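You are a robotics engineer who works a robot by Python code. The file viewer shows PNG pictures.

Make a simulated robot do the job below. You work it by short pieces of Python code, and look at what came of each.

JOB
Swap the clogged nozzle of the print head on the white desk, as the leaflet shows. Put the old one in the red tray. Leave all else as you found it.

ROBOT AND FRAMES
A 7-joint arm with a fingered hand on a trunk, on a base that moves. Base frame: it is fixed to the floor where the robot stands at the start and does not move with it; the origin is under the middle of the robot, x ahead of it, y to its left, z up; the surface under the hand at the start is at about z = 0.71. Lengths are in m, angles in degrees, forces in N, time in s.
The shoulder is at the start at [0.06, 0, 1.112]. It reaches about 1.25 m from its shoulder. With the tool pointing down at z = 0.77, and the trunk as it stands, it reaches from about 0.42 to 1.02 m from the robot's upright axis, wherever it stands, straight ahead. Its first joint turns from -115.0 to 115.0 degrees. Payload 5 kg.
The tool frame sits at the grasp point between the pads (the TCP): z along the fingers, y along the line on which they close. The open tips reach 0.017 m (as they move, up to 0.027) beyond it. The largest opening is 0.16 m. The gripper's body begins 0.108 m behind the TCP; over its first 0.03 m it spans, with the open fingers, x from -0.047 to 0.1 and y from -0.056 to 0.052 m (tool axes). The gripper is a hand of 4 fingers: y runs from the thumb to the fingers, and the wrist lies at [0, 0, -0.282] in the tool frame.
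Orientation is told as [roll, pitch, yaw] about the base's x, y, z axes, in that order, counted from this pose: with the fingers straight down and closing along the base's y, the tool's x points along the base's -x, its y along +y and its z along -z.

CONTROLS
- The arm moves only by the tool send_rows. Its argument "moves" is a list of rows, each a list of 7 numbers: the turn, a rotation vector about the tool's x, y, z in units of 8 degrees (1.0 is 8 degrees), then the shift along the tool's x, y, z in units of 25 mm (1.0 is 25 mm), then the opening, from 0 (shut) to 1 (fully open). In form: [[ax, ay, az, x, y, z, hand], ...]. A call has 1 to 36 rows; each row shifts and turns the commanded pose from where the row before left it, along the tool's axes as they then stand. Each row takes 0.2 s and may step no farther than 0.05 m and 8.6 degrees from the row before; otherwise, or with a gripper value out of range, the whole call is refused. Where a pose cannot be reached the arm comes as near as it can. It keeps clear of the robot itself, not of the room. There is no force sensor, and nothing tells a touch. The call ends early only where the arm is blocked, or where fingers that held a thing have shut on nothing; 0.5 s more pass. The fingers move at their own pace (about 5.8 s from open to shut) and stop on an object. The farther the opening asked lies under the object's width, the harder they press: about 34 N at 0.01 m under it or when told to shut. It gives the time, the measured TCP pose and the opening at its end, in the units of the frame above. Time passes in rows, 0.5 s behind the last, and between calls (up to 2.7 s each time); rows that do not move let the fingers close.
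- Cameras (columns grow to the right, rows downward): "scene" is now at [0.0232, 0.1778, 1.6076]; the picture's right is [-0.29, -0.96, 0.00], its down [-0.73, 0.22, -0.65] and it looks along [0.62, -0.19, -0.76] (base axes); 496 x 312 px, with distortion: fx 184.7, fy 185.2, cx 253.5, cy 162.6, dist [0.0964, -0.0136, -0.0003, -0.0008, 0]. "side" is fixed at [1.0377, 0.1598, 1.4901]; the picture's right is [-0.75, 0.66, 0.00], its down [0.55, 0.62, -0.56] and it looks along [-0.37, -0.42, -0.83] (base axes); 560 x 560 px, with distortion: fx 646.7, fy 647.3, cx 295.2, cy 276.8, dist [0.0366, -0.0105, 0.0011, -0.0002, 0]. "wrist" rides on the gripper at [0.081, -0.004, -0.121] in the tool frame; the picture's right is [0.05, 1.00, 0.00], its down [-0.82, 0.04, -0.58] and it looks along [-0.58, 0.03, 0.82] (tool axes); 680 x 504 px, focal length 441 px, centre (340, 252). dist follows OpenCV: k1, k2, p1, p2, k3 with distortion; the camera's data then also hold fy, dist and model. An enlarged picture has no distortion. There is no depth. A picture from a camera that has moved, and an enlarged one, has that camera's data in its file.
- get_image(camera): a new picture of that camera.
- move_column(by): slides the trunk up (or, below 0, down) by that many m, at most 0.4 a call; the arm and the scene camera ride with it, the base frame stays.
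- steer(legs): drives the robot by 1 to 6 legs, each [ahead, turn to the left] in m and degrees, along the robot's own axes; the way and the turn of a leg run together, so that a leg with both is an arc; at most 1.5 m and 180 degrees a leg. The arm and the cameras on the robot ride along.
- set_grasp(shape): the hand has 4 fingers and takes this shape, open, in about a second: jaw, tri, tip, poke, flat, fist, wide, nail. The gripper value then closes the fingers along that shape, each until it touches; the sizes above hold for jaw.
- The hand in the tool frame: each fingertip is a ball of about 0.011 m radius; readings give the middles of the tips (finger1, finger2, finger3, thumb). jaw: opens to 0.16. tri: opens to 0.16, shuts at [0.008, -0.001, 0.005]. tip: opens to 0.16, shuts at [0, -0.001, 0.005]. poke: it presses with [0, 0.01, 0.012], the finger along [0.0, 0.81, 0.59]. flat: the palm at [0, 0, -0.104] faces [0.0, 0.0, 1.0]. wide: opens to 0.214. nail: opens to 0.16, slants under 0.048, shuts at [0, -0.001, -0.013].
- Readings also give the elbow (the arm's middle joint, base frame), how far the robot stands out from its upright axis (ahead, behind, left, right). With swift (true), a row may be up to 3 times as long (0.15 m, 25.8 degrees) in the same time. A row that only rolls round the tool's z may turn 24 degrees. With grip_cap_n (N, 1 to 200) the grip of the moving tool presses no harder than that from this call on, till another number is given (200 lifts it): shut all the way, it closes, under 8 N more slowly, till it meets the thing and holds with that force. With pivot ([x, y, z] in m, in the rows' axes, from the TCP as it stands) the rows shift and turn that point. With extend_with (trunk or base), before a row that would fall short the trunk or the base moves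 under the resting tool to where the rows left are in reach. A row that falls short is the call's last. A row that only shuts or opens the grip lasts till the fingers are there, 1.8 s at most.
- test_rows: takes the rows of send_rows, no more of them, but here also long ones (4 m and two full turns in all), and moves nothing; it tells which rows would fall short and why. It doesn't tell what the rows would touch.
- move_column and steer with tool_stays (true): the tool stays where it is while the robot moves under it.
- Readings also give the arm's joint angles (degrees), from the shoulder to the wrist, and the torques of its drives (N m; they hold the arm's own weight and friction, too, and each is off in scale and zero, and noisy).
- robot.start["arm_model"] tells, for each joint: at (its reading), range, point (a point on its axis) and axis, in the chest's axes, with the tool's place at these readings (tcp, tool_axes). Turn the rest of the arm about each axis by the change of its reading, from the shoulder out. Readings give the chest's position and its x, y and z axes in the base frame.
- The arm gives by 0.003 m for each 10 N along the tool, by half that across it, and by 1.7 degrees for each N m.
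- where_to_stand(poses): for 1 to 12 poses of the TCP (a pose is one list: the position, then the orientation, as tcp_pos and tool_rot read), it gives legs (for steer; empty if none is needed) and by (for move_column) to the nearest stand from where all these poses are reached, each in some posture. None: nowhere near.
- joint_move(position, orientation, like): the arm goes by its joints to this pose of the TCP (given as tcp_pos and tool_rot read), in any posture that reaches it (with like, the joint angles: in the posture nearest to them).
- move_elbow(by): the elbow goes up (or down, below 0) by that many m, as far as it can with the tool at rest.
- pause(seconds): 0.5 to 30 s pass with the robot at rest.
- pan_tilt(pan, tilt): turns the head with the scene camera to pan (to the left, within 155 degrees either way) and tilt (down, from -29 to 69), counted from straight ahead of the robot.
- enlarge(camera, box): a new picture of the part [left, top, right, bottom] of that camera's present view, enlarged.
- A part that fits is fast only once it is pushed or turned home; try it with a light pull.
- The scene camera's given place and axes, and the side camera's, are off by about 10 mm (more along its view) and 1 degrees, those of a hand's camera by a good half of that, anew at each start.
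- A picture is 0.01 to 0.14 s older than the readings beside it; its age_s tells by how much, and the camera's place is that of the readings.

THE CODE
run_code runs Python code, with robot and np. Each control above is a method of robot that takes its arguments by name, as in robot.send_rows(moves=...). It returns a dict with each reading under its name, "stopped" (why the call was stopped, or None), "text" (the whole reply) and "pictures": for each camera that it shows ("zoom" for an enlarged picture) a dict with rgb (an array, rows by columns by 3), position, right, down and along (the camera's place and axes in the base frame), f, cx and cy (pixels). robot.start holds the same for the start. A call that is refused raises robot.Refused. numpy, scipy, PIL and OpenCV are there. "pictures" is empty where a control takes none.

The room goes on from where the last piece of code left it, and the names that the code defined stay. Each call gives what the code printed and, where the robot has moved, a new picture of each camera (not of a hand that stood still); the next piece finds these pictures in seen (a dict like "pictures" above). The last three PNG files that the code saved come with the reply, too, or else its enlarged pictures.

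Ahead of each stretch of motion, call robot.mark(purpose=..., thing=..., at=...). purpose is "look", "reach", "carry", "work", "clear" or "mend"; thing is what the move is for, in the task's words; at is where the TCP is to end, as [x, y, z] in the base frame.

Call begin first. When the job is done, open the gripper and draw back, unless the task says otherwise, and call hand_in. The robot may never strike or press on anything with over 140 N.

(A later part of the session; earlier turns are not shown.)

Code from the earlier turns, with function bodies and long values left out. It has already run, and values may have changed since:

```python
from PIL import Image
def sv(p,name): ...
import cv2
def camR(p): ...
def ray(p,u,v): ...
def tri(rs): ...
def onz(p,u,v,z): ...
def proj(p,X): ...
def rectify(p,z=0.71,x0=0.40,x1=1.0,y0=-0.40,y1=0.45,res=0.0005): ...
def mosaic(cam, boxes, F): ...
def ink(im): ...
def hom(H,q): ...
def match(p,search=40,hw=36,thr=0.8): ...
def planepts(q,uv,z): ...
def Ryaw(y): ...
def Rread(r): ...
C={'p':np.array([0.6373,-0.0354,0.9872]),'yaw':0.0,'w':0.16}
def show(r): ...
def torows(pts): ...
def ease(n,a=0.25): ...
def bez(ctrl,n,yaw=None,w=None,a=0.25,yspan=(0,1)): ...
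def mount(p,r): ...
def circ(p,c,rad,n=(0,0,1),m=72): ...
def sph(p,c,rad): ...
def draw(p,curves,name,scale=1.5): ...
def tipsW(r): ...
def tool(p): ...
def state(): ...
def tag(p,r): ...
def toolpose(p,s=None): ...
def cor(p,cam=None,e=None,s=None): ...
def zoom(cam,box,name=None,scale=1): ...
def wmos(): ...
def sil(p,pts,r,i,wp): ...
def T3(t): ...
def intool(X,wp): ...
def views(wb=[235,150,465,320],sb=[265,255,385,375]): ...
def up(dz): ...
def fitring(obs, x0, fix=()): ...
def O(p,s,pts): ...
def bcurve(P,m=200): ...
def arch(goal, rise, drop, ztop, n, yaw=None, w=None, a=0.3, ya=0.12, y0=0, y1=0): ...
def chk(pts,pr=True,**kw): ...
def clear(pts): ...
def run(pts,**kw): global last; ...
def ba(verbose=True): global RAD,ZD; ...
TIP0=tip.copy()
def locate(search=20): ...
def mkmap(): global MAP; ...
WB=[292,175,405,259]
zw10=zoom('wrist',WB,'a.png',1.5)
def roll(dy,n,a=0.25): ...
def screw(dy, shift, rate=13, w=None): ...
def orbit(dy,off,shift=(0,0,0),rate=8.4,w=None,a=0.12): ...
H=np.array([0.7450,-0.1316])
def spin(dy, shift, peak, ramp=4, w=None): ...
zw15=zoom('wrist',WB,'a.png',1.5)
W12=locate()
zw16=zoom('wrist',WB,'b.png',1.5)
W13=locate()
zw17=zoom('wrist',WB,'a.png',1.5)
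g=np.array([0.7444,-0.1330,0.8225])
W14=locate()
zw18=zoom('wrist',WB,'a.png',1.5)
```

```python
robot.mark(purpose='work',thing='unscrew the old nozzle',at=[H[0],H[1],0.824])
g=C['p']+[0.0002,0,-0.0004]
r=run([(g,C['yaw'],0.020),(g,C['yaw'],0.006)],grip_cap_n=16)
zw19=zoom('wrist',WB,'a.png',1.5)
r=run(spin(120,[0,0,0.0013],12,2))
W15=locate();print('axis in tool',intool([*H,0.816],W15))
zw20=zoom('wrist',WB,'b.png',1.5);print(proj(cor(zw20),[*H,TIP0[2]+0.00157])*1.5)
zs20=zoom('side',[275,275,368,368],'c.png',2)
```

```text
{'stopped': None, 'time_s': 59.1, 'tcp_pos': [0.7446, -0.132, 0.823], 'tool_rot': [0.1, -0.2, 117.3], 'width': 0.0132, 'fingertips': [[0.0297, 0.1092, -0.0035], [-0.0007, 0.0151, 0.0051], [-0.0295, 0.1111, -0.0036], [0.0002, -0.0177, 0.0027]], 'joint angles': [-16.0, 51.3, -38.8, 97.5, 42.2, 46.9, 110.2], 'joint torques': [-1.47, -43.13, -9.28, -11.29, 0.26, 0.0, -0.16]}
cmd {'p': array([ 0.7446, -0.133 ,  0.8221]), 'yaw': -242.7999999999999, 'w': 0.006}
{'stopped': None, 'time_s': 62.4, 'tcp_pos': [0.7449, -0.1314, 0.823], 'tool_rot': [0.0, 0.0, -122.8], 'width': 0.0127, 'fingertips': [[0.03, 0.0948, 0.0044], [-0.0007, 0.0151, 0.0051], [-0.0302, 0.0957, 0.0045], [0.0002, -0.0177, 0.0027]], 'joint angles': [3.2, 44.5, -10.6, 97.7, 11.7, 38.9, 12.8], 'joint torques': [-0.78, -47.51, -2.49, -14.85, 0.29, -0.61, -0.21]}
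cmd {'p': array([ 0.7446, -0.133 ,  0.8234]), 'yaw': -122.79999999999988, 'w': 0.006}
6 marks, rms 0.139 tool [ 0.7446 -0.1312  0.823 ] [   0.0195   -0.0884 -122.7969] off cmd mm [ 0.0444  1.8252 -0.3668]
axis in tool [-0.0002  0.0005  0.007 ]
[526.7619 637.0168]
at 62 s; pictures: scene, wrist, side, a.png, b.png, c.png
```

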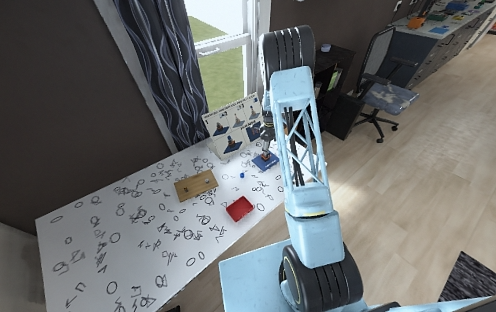

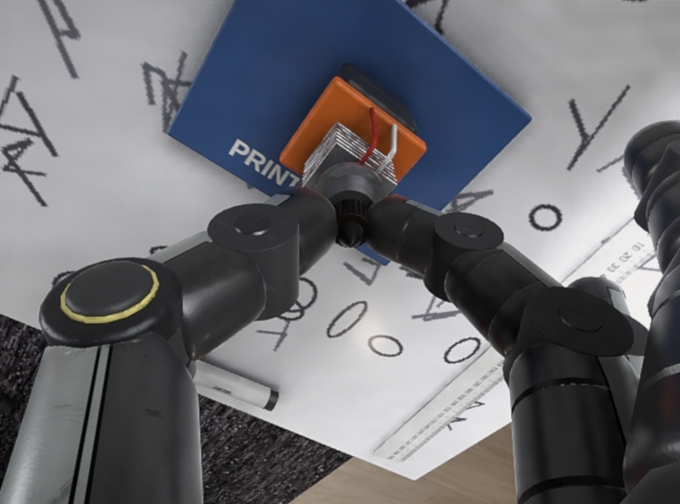

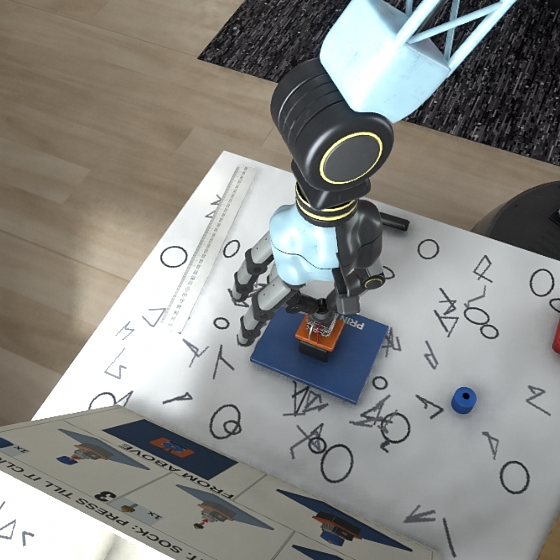

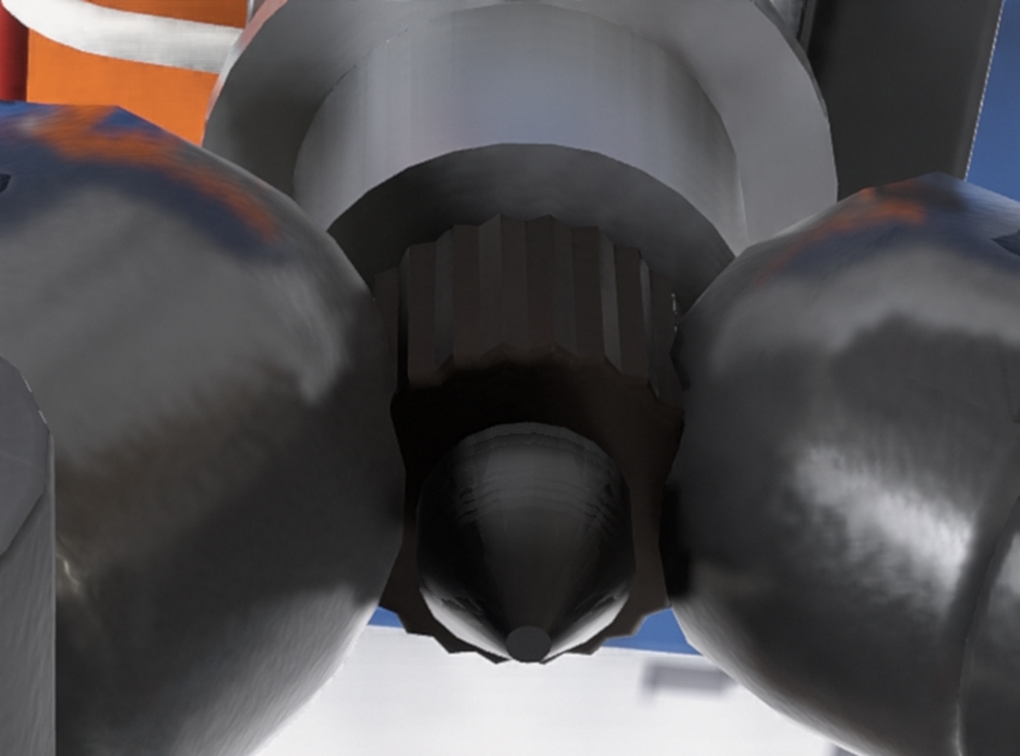

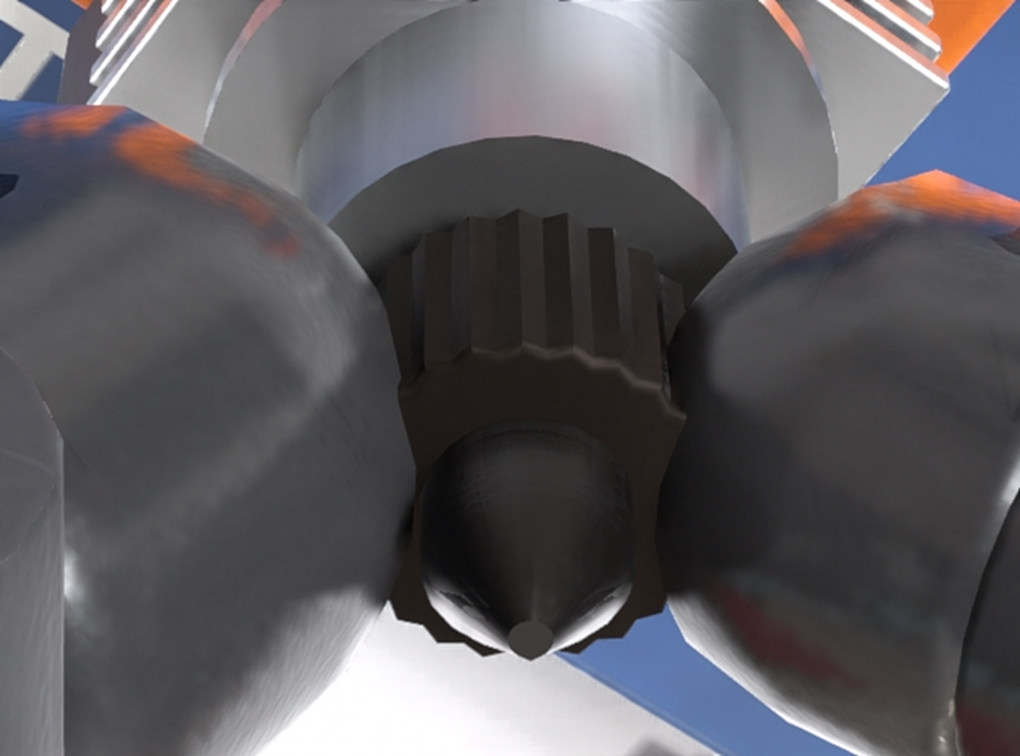

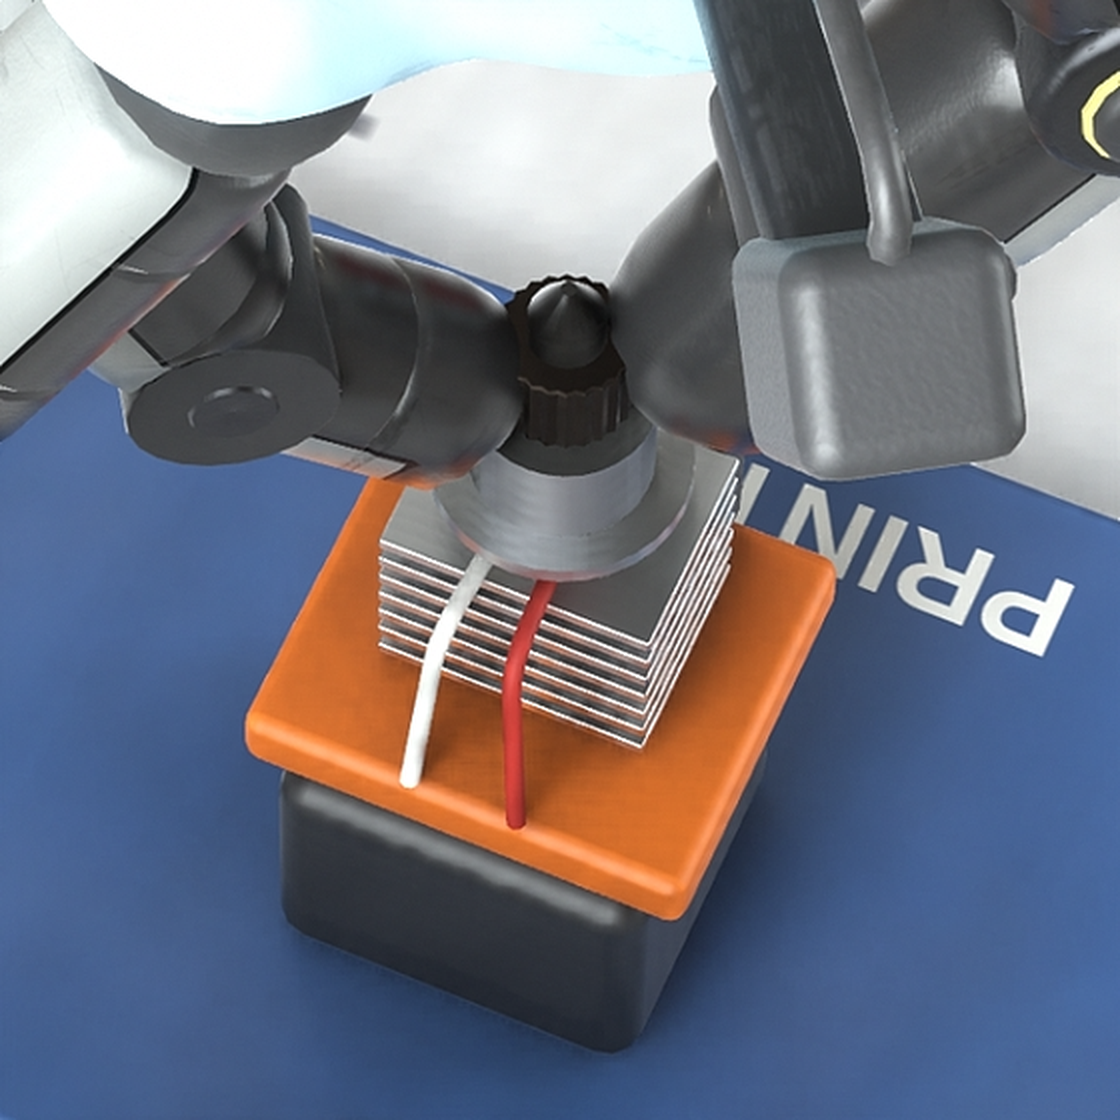

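```python
r=run(spin(160,[0,0,0.0002],12,2))
W16=locate();print('axis in tool',intool([*H,0.816],W16))
zw21=zoom('wrist',WB,'b.png',1.5);print(proj(cor(zw21),[*H,TIP0[2]+0.00188])*1.5)
zs21=zoom('side',[275,275,368,368],'c.png',2)
```

```text
{'stopped': None, 'time_s': 66.0, 'tcp_pos': [0.7451, -0.1317, 0.8231], 'tool_rot': [-0.1, 0.2, 37.2], 'width': 0.0129, 'fingertips': [[0.03, 0.0948, 0.0044], [-0.0007, 0.0151, 0.0051], [-0.0302, 0.0957, 0.0045], [0.0008, -0.0164, 0.0024]], 'joint angles': [31.0, 47.7, 28.4, 97.6, -31.4, 42.7, -114.1], 'joint torques': [-1.87, -44.66, 8.09, -13.46, 0.32, -0.33, 0.17]}
cmd {'p': array([ 0.7446, -0.133 ,  0.8236]), 'yaw': 37.20000000000012, 'w': 0.006}
7 marks, rms 0.095 tool [ 0.7457 -0.1325  0.823 ] [-0.0772  0.105  36.2339] off cmd mm [ 1.0732  0.4505 -0.5563]
axis in tool [-0.      0.0012  0.007 ]
[544.7912 638.7281]
at 66 s; pictures: scene, wrist, side, b.png, c.png
```

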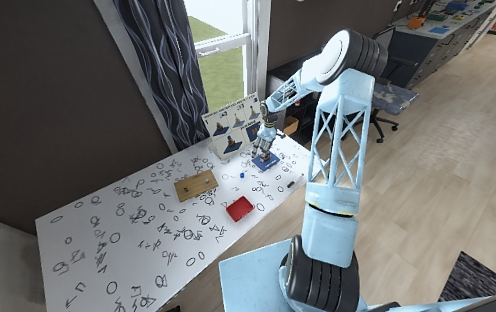

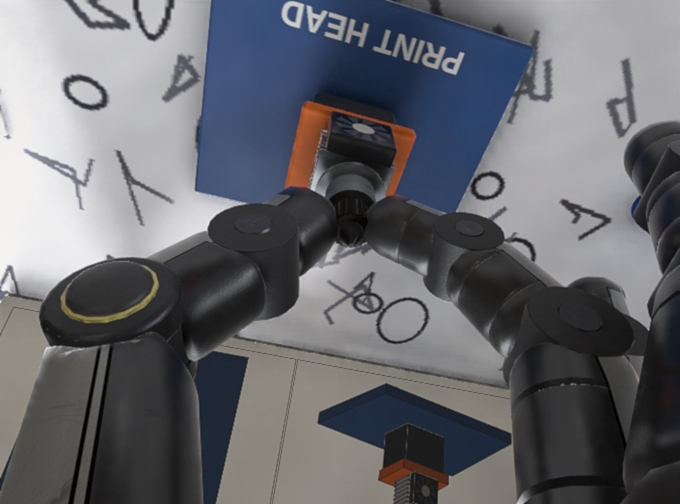

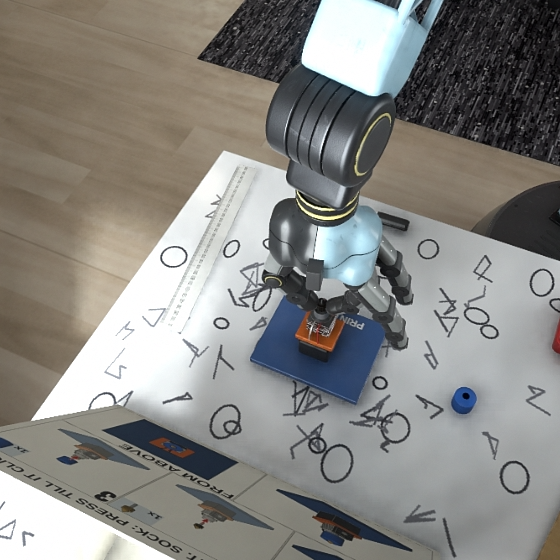

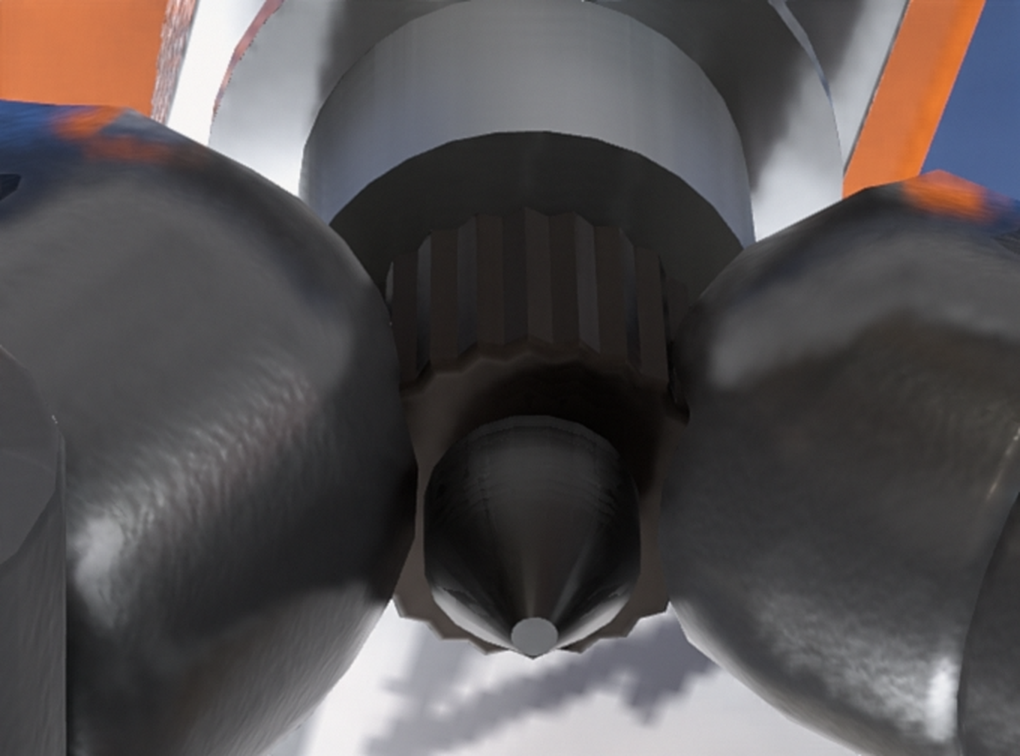

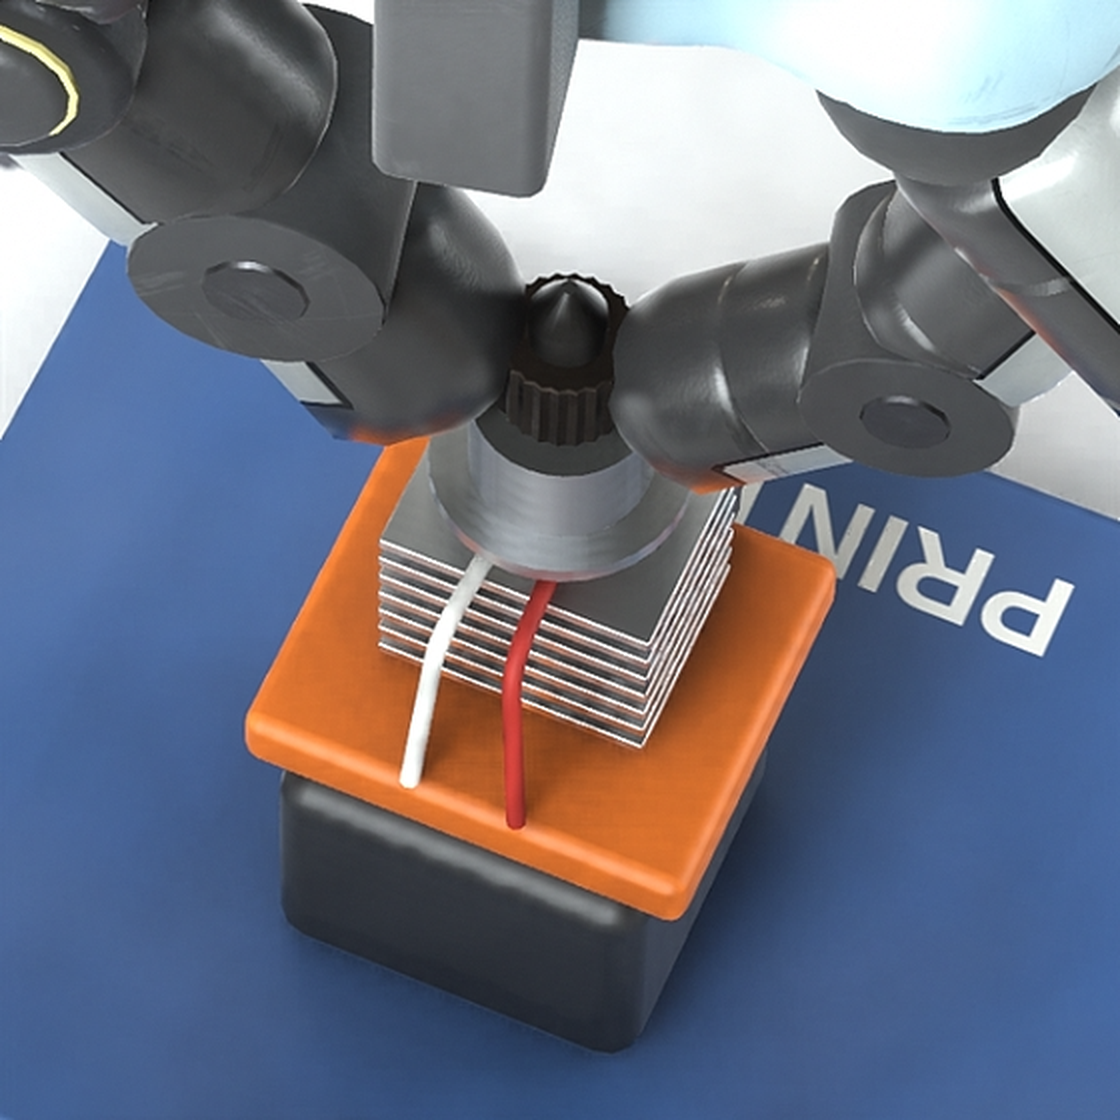

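```python
r=run(roll(68,9,0.3))
W17=locate();print('axis in tool',intool([*H,0.816],W17))
zw22=zoom('wrist',WB,'b.png',1.5);print(proj(cor(zw22),[*H,TIP0[2]+0.002])*1.5)
zs22=zoom('side',[275,275,368,368],'c.png',2)
def strip(ps,name):
    ims=[]
    for p in ps:
        a=np.asarray(p['rgb']).astype(np.float32)[60:180,310:390];a=(np.clip(a/120,0,1)**0.6*255).astype(np.uint8);ims.append(cv2.resize(a,None,fx=2.5,fy=6,interpolation=cv2.INTER_CUBIC))
    Image.fromarray(np.hstack(ims)).save(name)
strip([zw10,zw15,zw16,zw17,zw20,zw21,zw22],'a.png')
```

```text
{'stopped': None, 'time_s': 68.1, 'tcp_pos': [0.7452, -0.1315, 0.8234], 'tool_rot': [0.3, 0.0, 105.2], 'width': 0.0129, 'fingertips': [[0.03, 0.0948, 0.0044], [-0.0007, 0.0151, 0.0051], [-0.0302, 0.0957, 0.0045], [0.0008, -0.0164, 0.0024]], 'joint angles': [42.0, 54.4, 45.6, 97.4, -49.0, 50.6, -170.1], 'joint torques': [-1.28, -44.85, 12.47, -11.54, 0.12, 0.13, -0.11]}
cmd {'p': array([ 0.7446, -0.133 ,  0.8236]), 'yaw': 105.20000000000012, 'w': 0.006}
9 marks, rms 0.043 tool [ 0.746  -0.1318  0.8232] [  0.264    0.0331 104.9955] off cmd mm [ 1.3809  1.2158 -0.3939]
axis in tool [-0.0004  0.0009  0.0072]
[537.659  647.4463]
at 68 s; pictures: scene, wrist, side, b.png, c.png, a.png
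```

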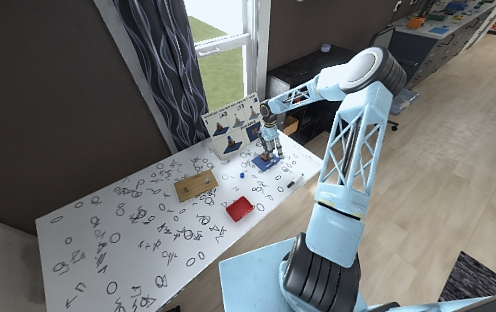

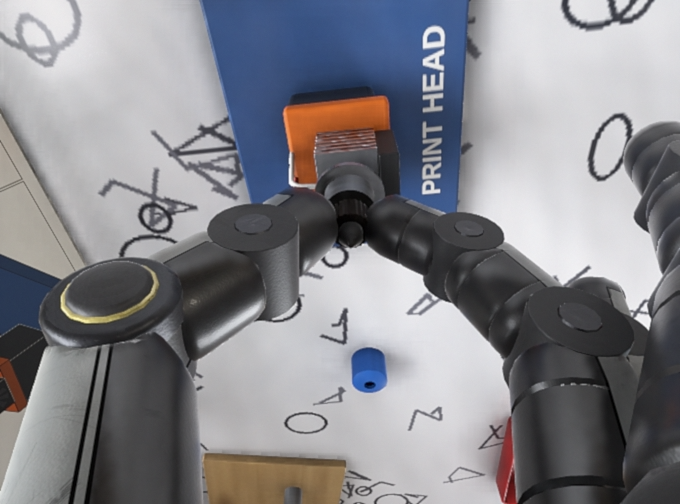

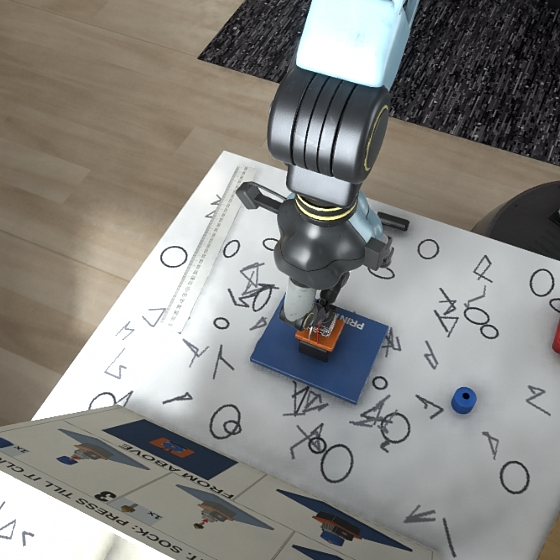

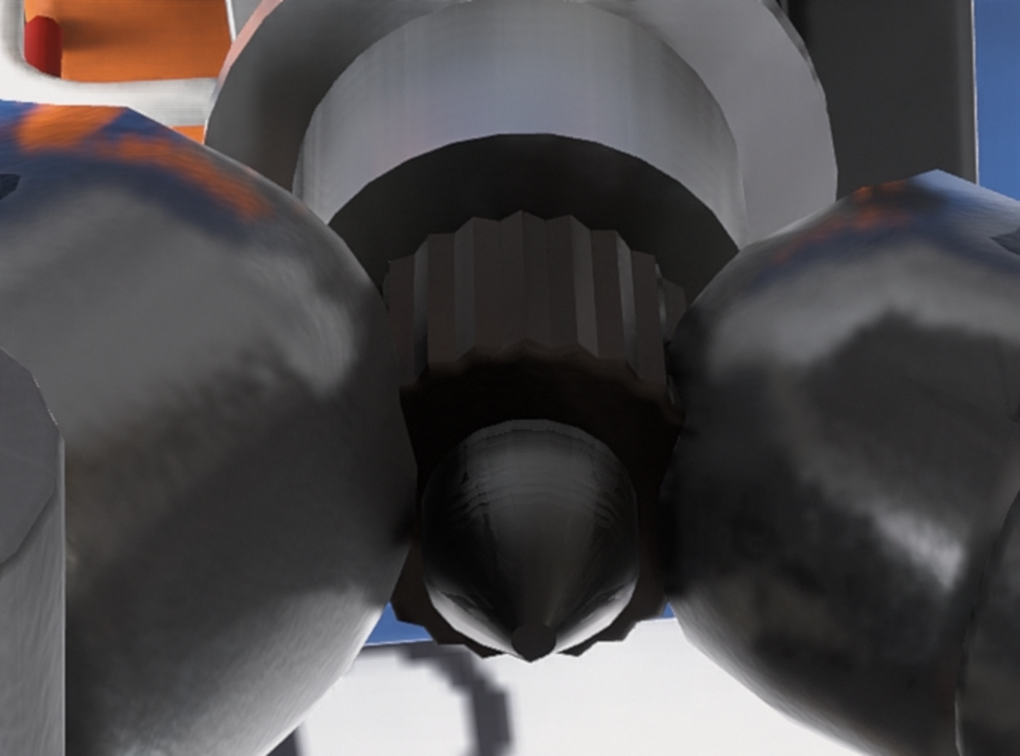

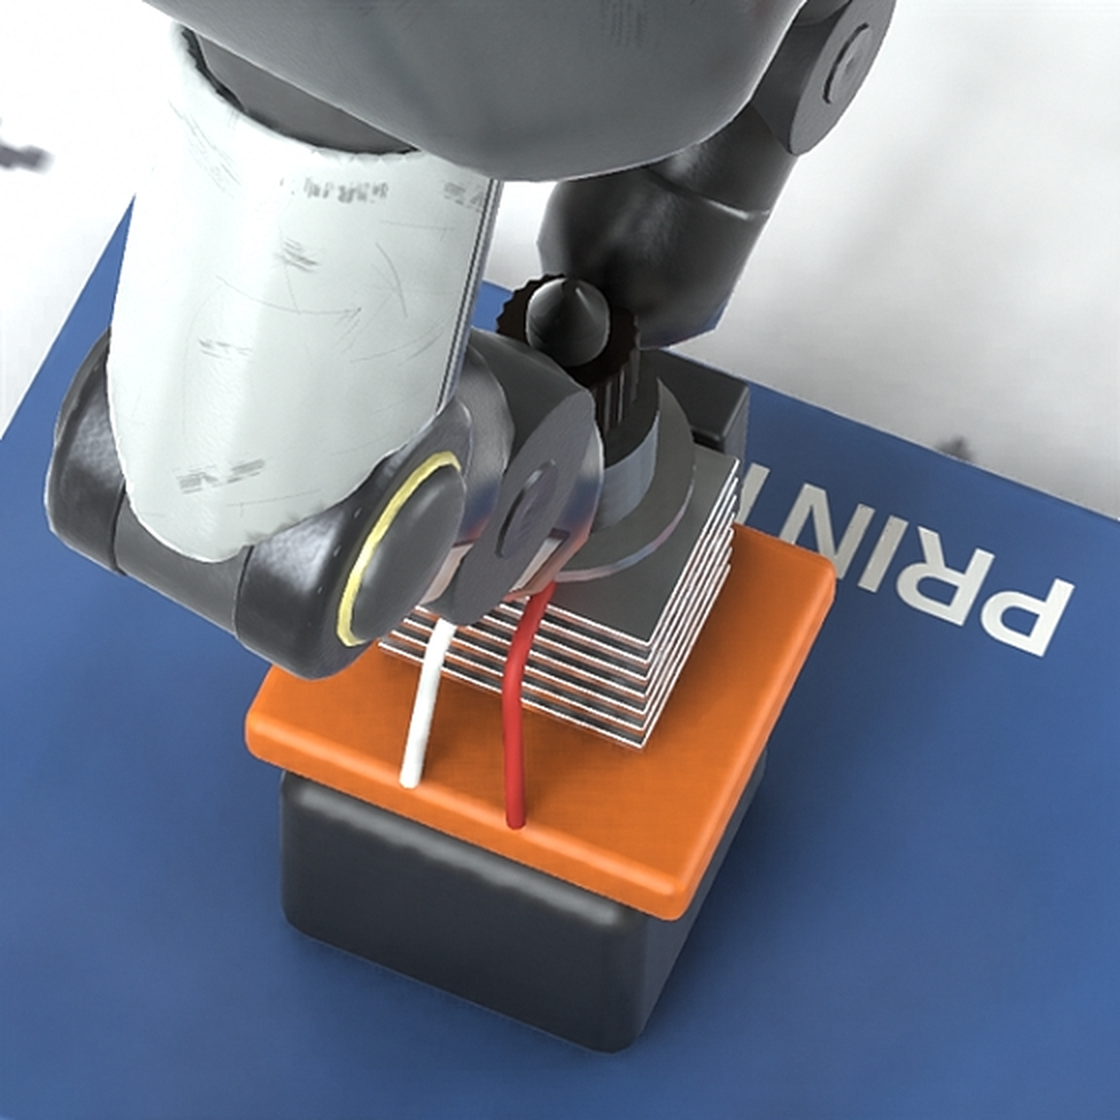

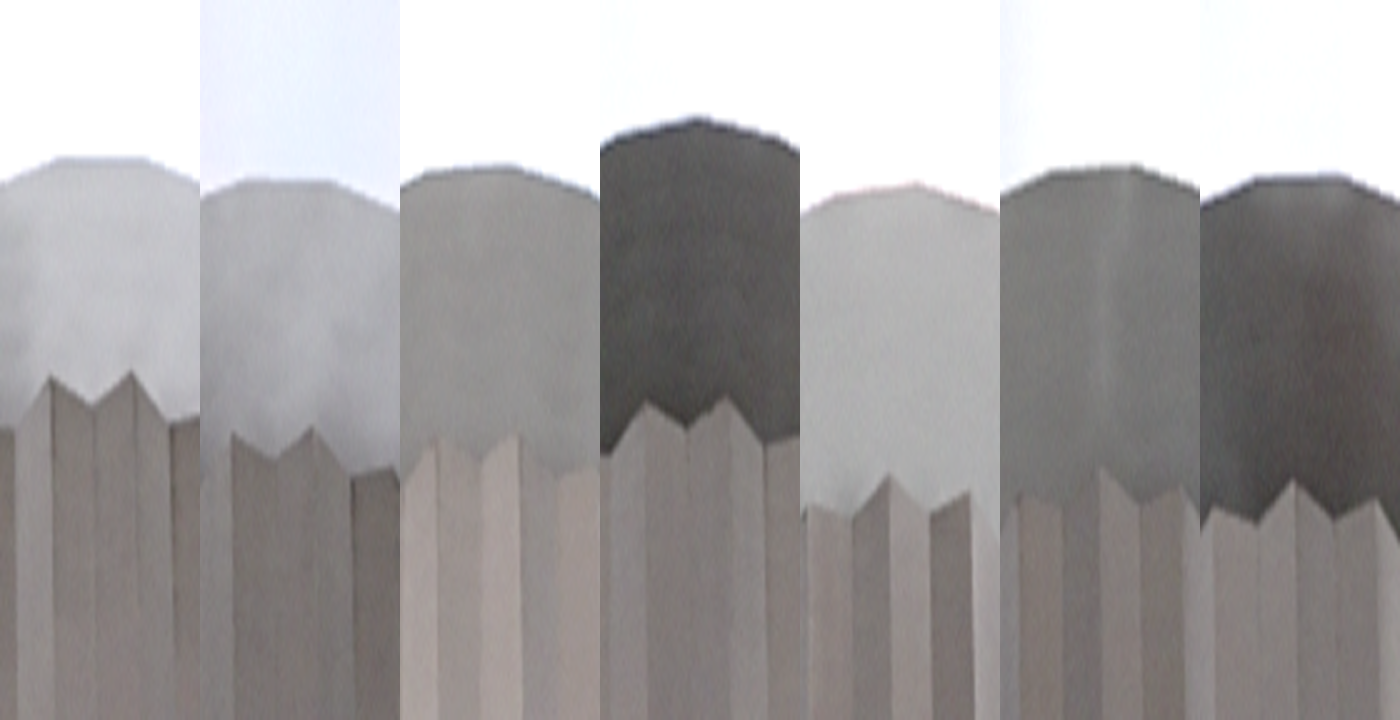

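```python
robot.mark(purpose='work',thing='draw the old nozzle out',at=[H[0],H[1],0.826])
r=run(bez([C['p']+[0.0002,0.0003,0.0016]],2,a=0.5))
W18=locate();print('axis in tool',intool([*H,0.816],W18))
zw23=zoom('wrist',WB,'b.png',1.5)
zs23=zoom('side',[275,275,368,368],'c.png',2)
strip([zw17,zw20,zw21,zw22,zw23],'a.png')
```

```text
{'stopped': None, 'time_s': 68.7, 'tcp_pos': [0.746, -0.1325, 0.8236], 'tool_rot': [0.3, 0.0, 105.1], 'width': 0.0128, 'fingertips': [[0.03, 0.0948, 0.0044], [-0.0007, 0.0151, 0.0051], [-0.0302, 0.0957, 0.0045], [0.0001, -0.0172, 0.0025]], 'joint angles': [42.0, 54.3, 45.6, 97.5, -48.9, 50.5, -170.0], 'joint torques': [-1.07, -46.01, 12.89, -10.77, 0.49, 0.5, -0.16]}
cmd {'p': array([ 0.7448, -0.1327,  0.8252]), 'yaw': 105.20000000000012, 'w': 0.006}
9 marks, rms 0.045 tool [ 0.7458 -0.1318  0.8235] [  0.2847   0.0255 105.09  ] off cmd mm [ 0.9699  0.8792 -1.7141]
axis in tool [-0.0004  0.0006  0.0075]
at 69 s; pictures: scene, wrist, side, b.png, c.png, a.png
```

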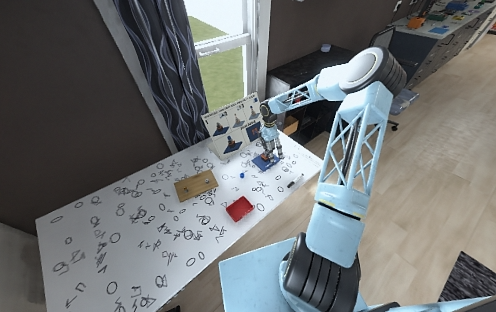

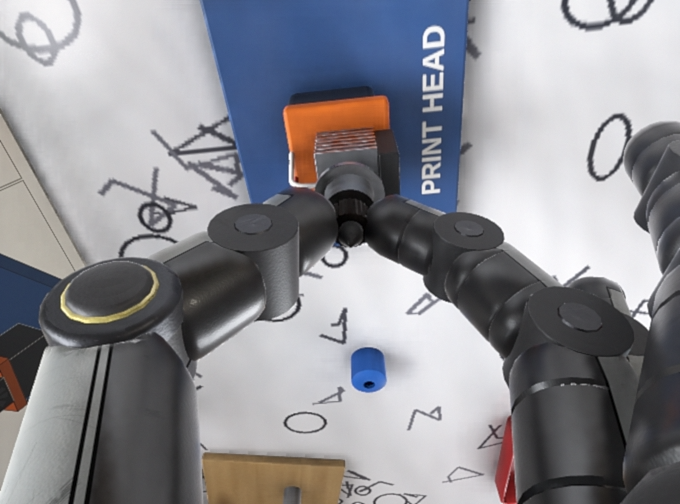

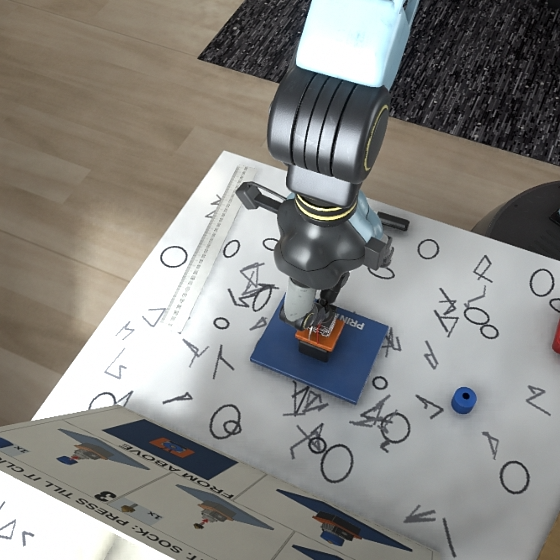

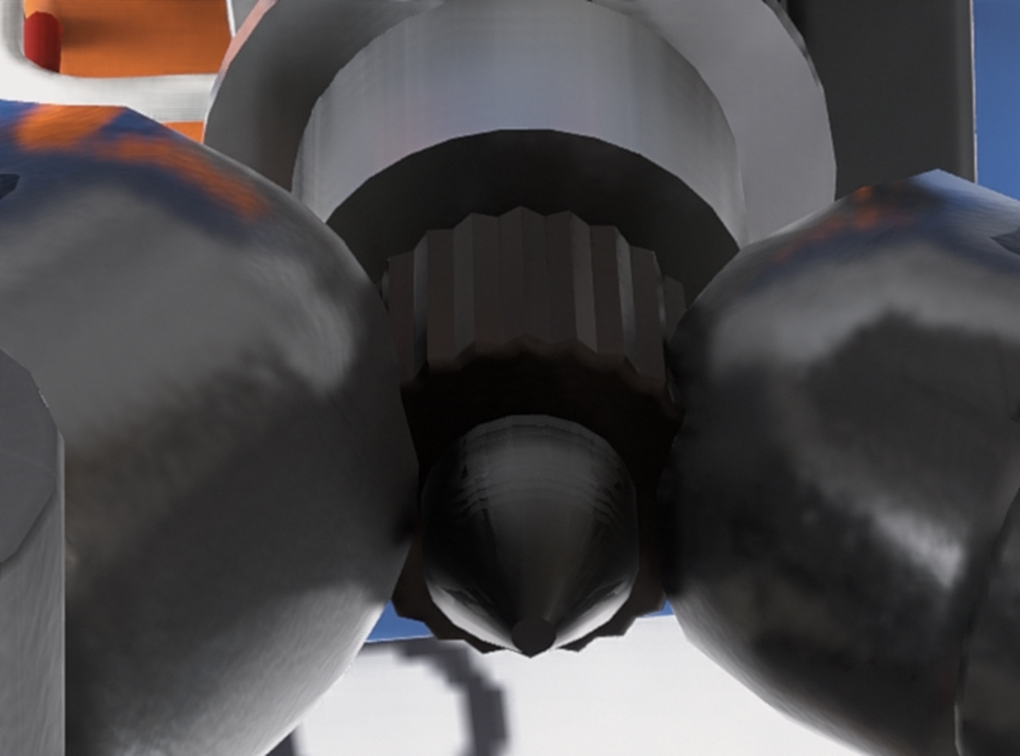

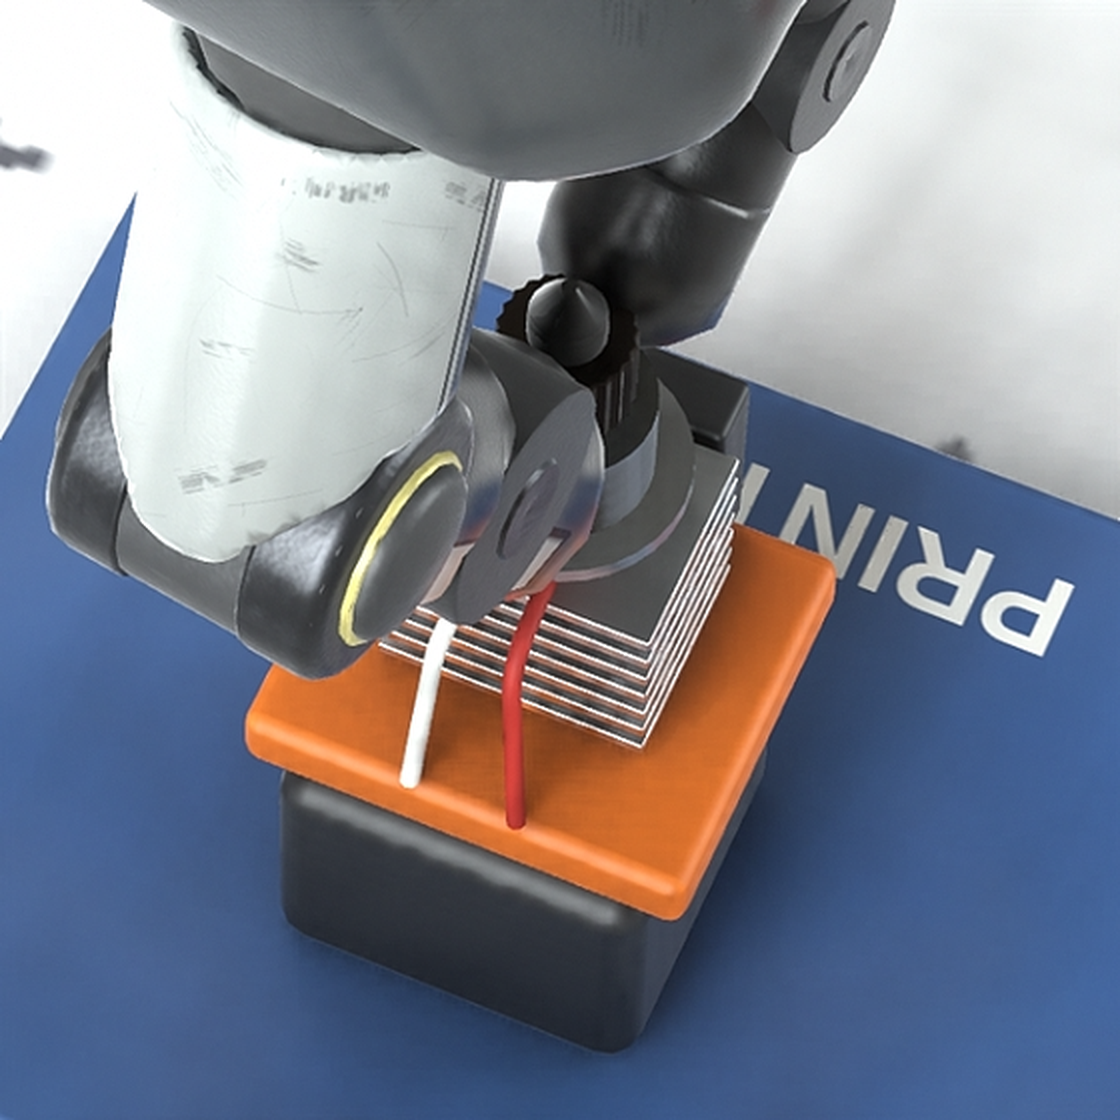

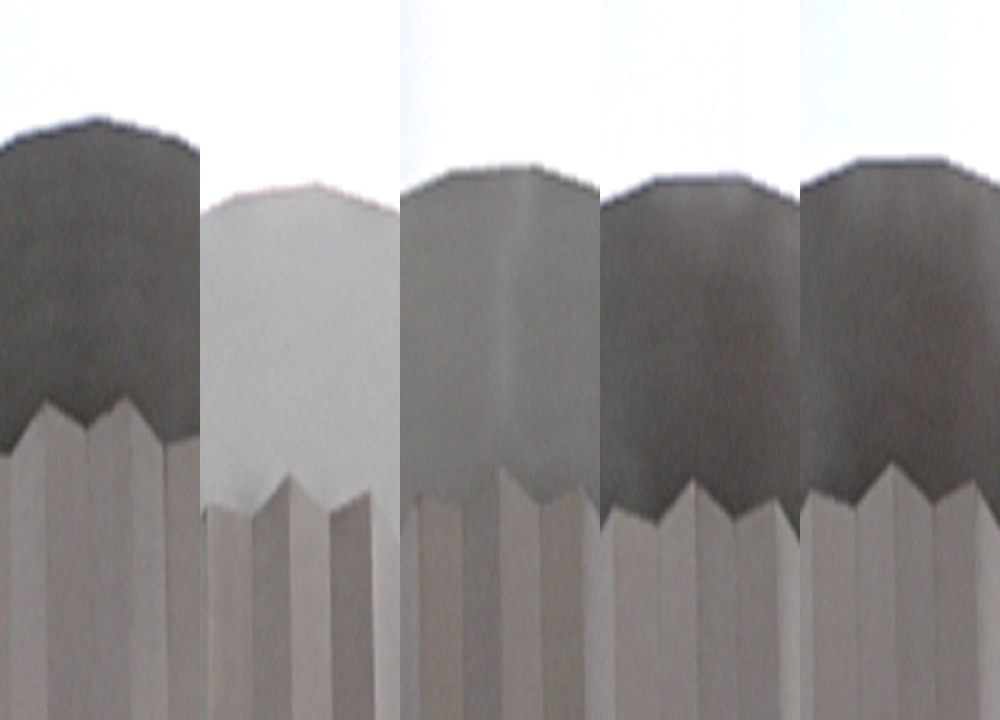

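```python
robot.mark(purpose='work',thing='unscrew the old nozzle: wind the wrist back for the next stroke',at=[H[0],H[1],0.824])
g=np.array([0.7446,-0.1327,0.8229])
p1=np.array([*C['p'][:2],0.8232])
pts=[(p1,C['yaw'],0.028),(p1,C['yaw'],0.028)];Cs=dict(C);C['p']=p1;pts+=spin(-250,g-p1,22,4,w=0.028);C.update(Cs)
r=run(pts)
W19=locate();print('axis in tool',intool([*H,0.816],W19))
zw24=zoom('wrist',WB,'a.png',1.5);print(proj(cor(zw24),[*H,TIP0[2]+0.002])*1.5)
```

```text
{'stopped': None, 'time_s': 73.0, 'tcp_pos': [0.7459, -0.1325, 0.8233], 'tool_rot': [-0.3, -0.1, -144.8], 'width': 0.0287, 'fingertips': [[0.0295, 0.1222, -0.012], [-0.0004, 0.0232, 0.0059], [-0.0294, 0.1186, -0.0098], [-0.0003, -0.0267, 0.0042]], 'joint angles': [1.6, 44.9, -13.0, 97.5, 14.6, 39.4, 32.5], 'joint torques': [-2.1, -43.68, -2.16, -12.27, 0.24, -0.2, -0.22]}
cmd {'p': array([ 0.7446, -0.1327,  0.8229]), 'yaw': -144.7999999999999, 'w': 0.028}
8 marks, rms 0.115 tool [ 0.7451 -0.1316  0.8234] [  -0.2138   -0.118  -144.8598] off cmd mm [0.5384 1.1021 0.4737]
axis in tool [-0.0001 -0.0001  0.0074]
[509.0303 636.6083]
at 73 s; pictures: scene, wrist, side, a.png
```

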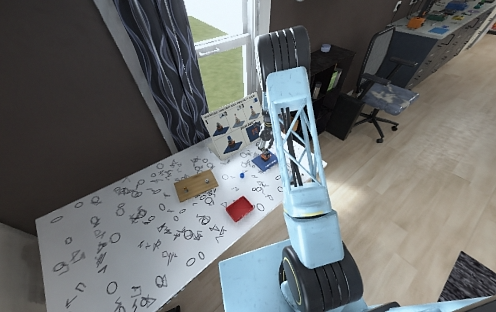

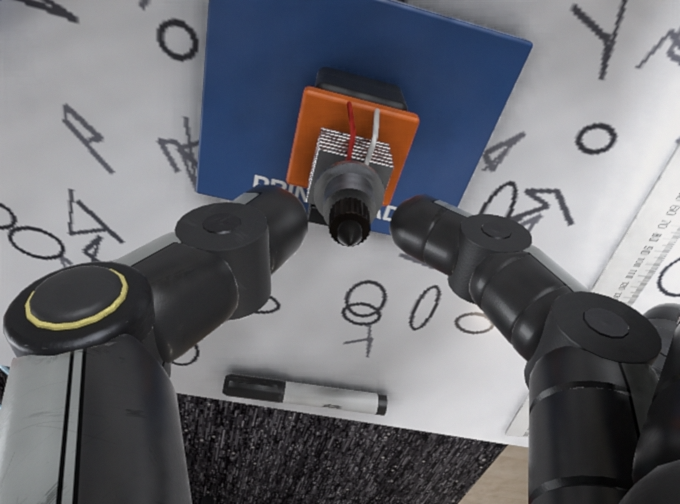

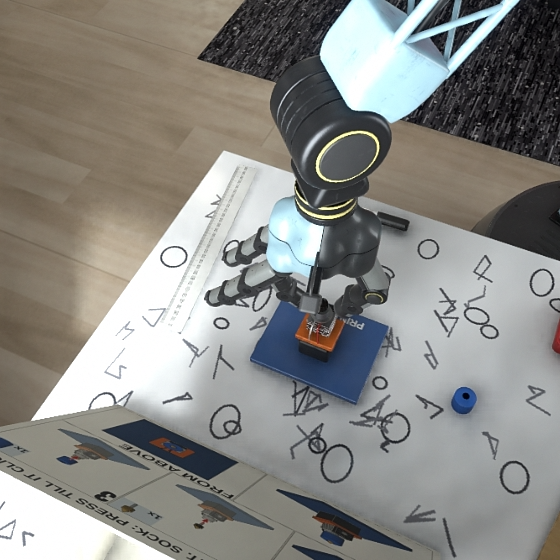

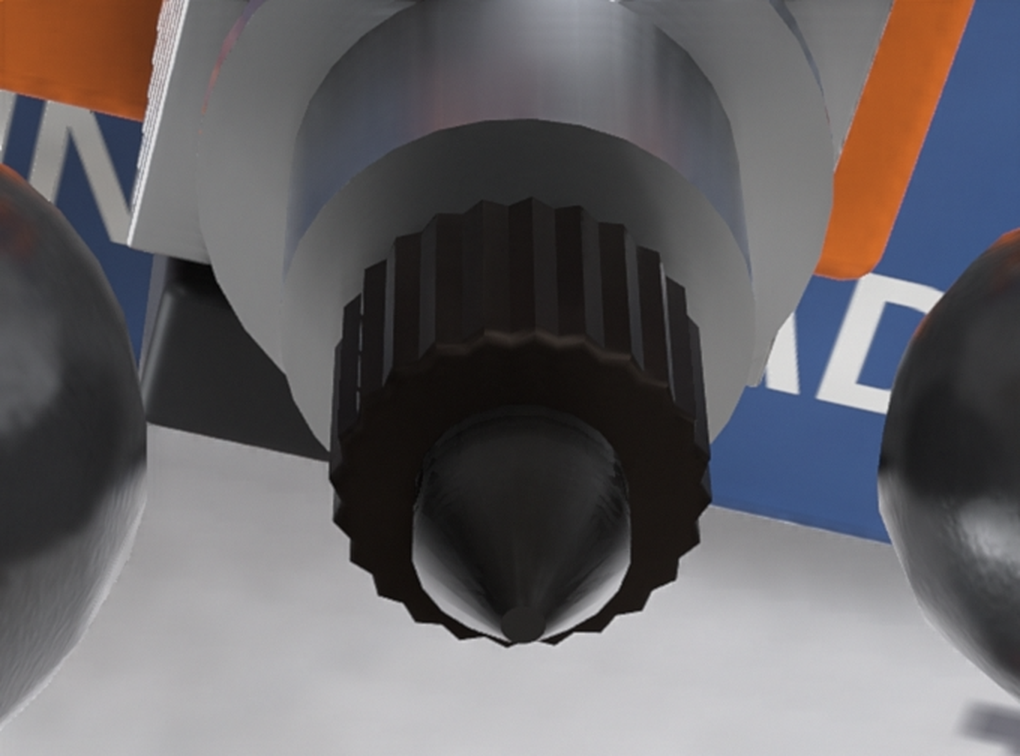

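```python
robot.mark(purpose='work',thing='unscrew the old nozzle',at=[H[0],H[1],0.825])
g=C['p']+[0.0001,0,-0.0002]
r=run([(g,C['yaw'],0.020),(g,C['yaw'],0.006)],grip_cap_n=16)
zw25=zoom('wrist',WB)
r=run(spin(180,[0,0,0.0014],12,2))
W20=locate();print('axis in tool',intool([*H,0.816],W20))
zw26=zoom('wrist',WB,'b.png',1.5)
zs26=zoom('side',[275,275,368,368],'c.png',2)
strip([zw23,zw25,zw26],'a.png')
```

```text
{'stopped': None, 'time_s': 75.4, 'tcp_pos': [0.7453, -0.1322, 0.8232], 'tool_rot': [-0.1, -0.1, -144.7], 'width': 0.0124, 'fingertips': [[0.0302, 0.1083, -0.0001], [-0.0002, 0.0137, 0.0049], [-0.0306, 0.1062, -0.0011], [0.0002, -0.0172, 0.0034]], 'joint angles': [1.5, 44.9, -13.0, 97.6, 14.5, 39.2, 32.4], 'joint torques': [-2.79, -44.41, -1.64, -11.83, 0.61, 0.12, -0.15]}
cmd {'p': array([ 0.7447, -0.1327,  0.8227]), 'yaw': -144.7999999999999, 'w': 0.006}
{'stopped': None, 'time_s': 80.2, 'tcp_pos': [0.7455, -0.1311, 0.8254], 'tool_rot': [0.2, 0.1, 35.1], 'width': 0.0104, 'fingertips': [[0.03, 0.1057, 0.0001], [-0.0002, 0.0137, 0.0049], [-0.0295, 0.0944, 0.0048], [0.0004, -0.0175, 0.0037]], 'joint angles': [32.4, 48.3, 30.4, 97.5, -33.1, 43.6, -110.9], 'joint torques': [-0.75, -45.84, 8.53, -13.0, 0.26, -0.15, -0.15]}
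cmd {'p': array([ 0.7447, -0.1327,  0.8241]), 'yaw': 35.20000000000016, 'w': 0.006}
7 marks, rms 0.048 tool [ 0.7454 -0.1317  0.824 ] [ 0.1701  0.1033 35.1021] off cmd mm [ 0.7032  0.9839 -0.1386]
axis in tool [0.0002 0.0003 0.008 ]
at 80 s; pictures: scene, wrist, side, b.png, c.png, a.png
```

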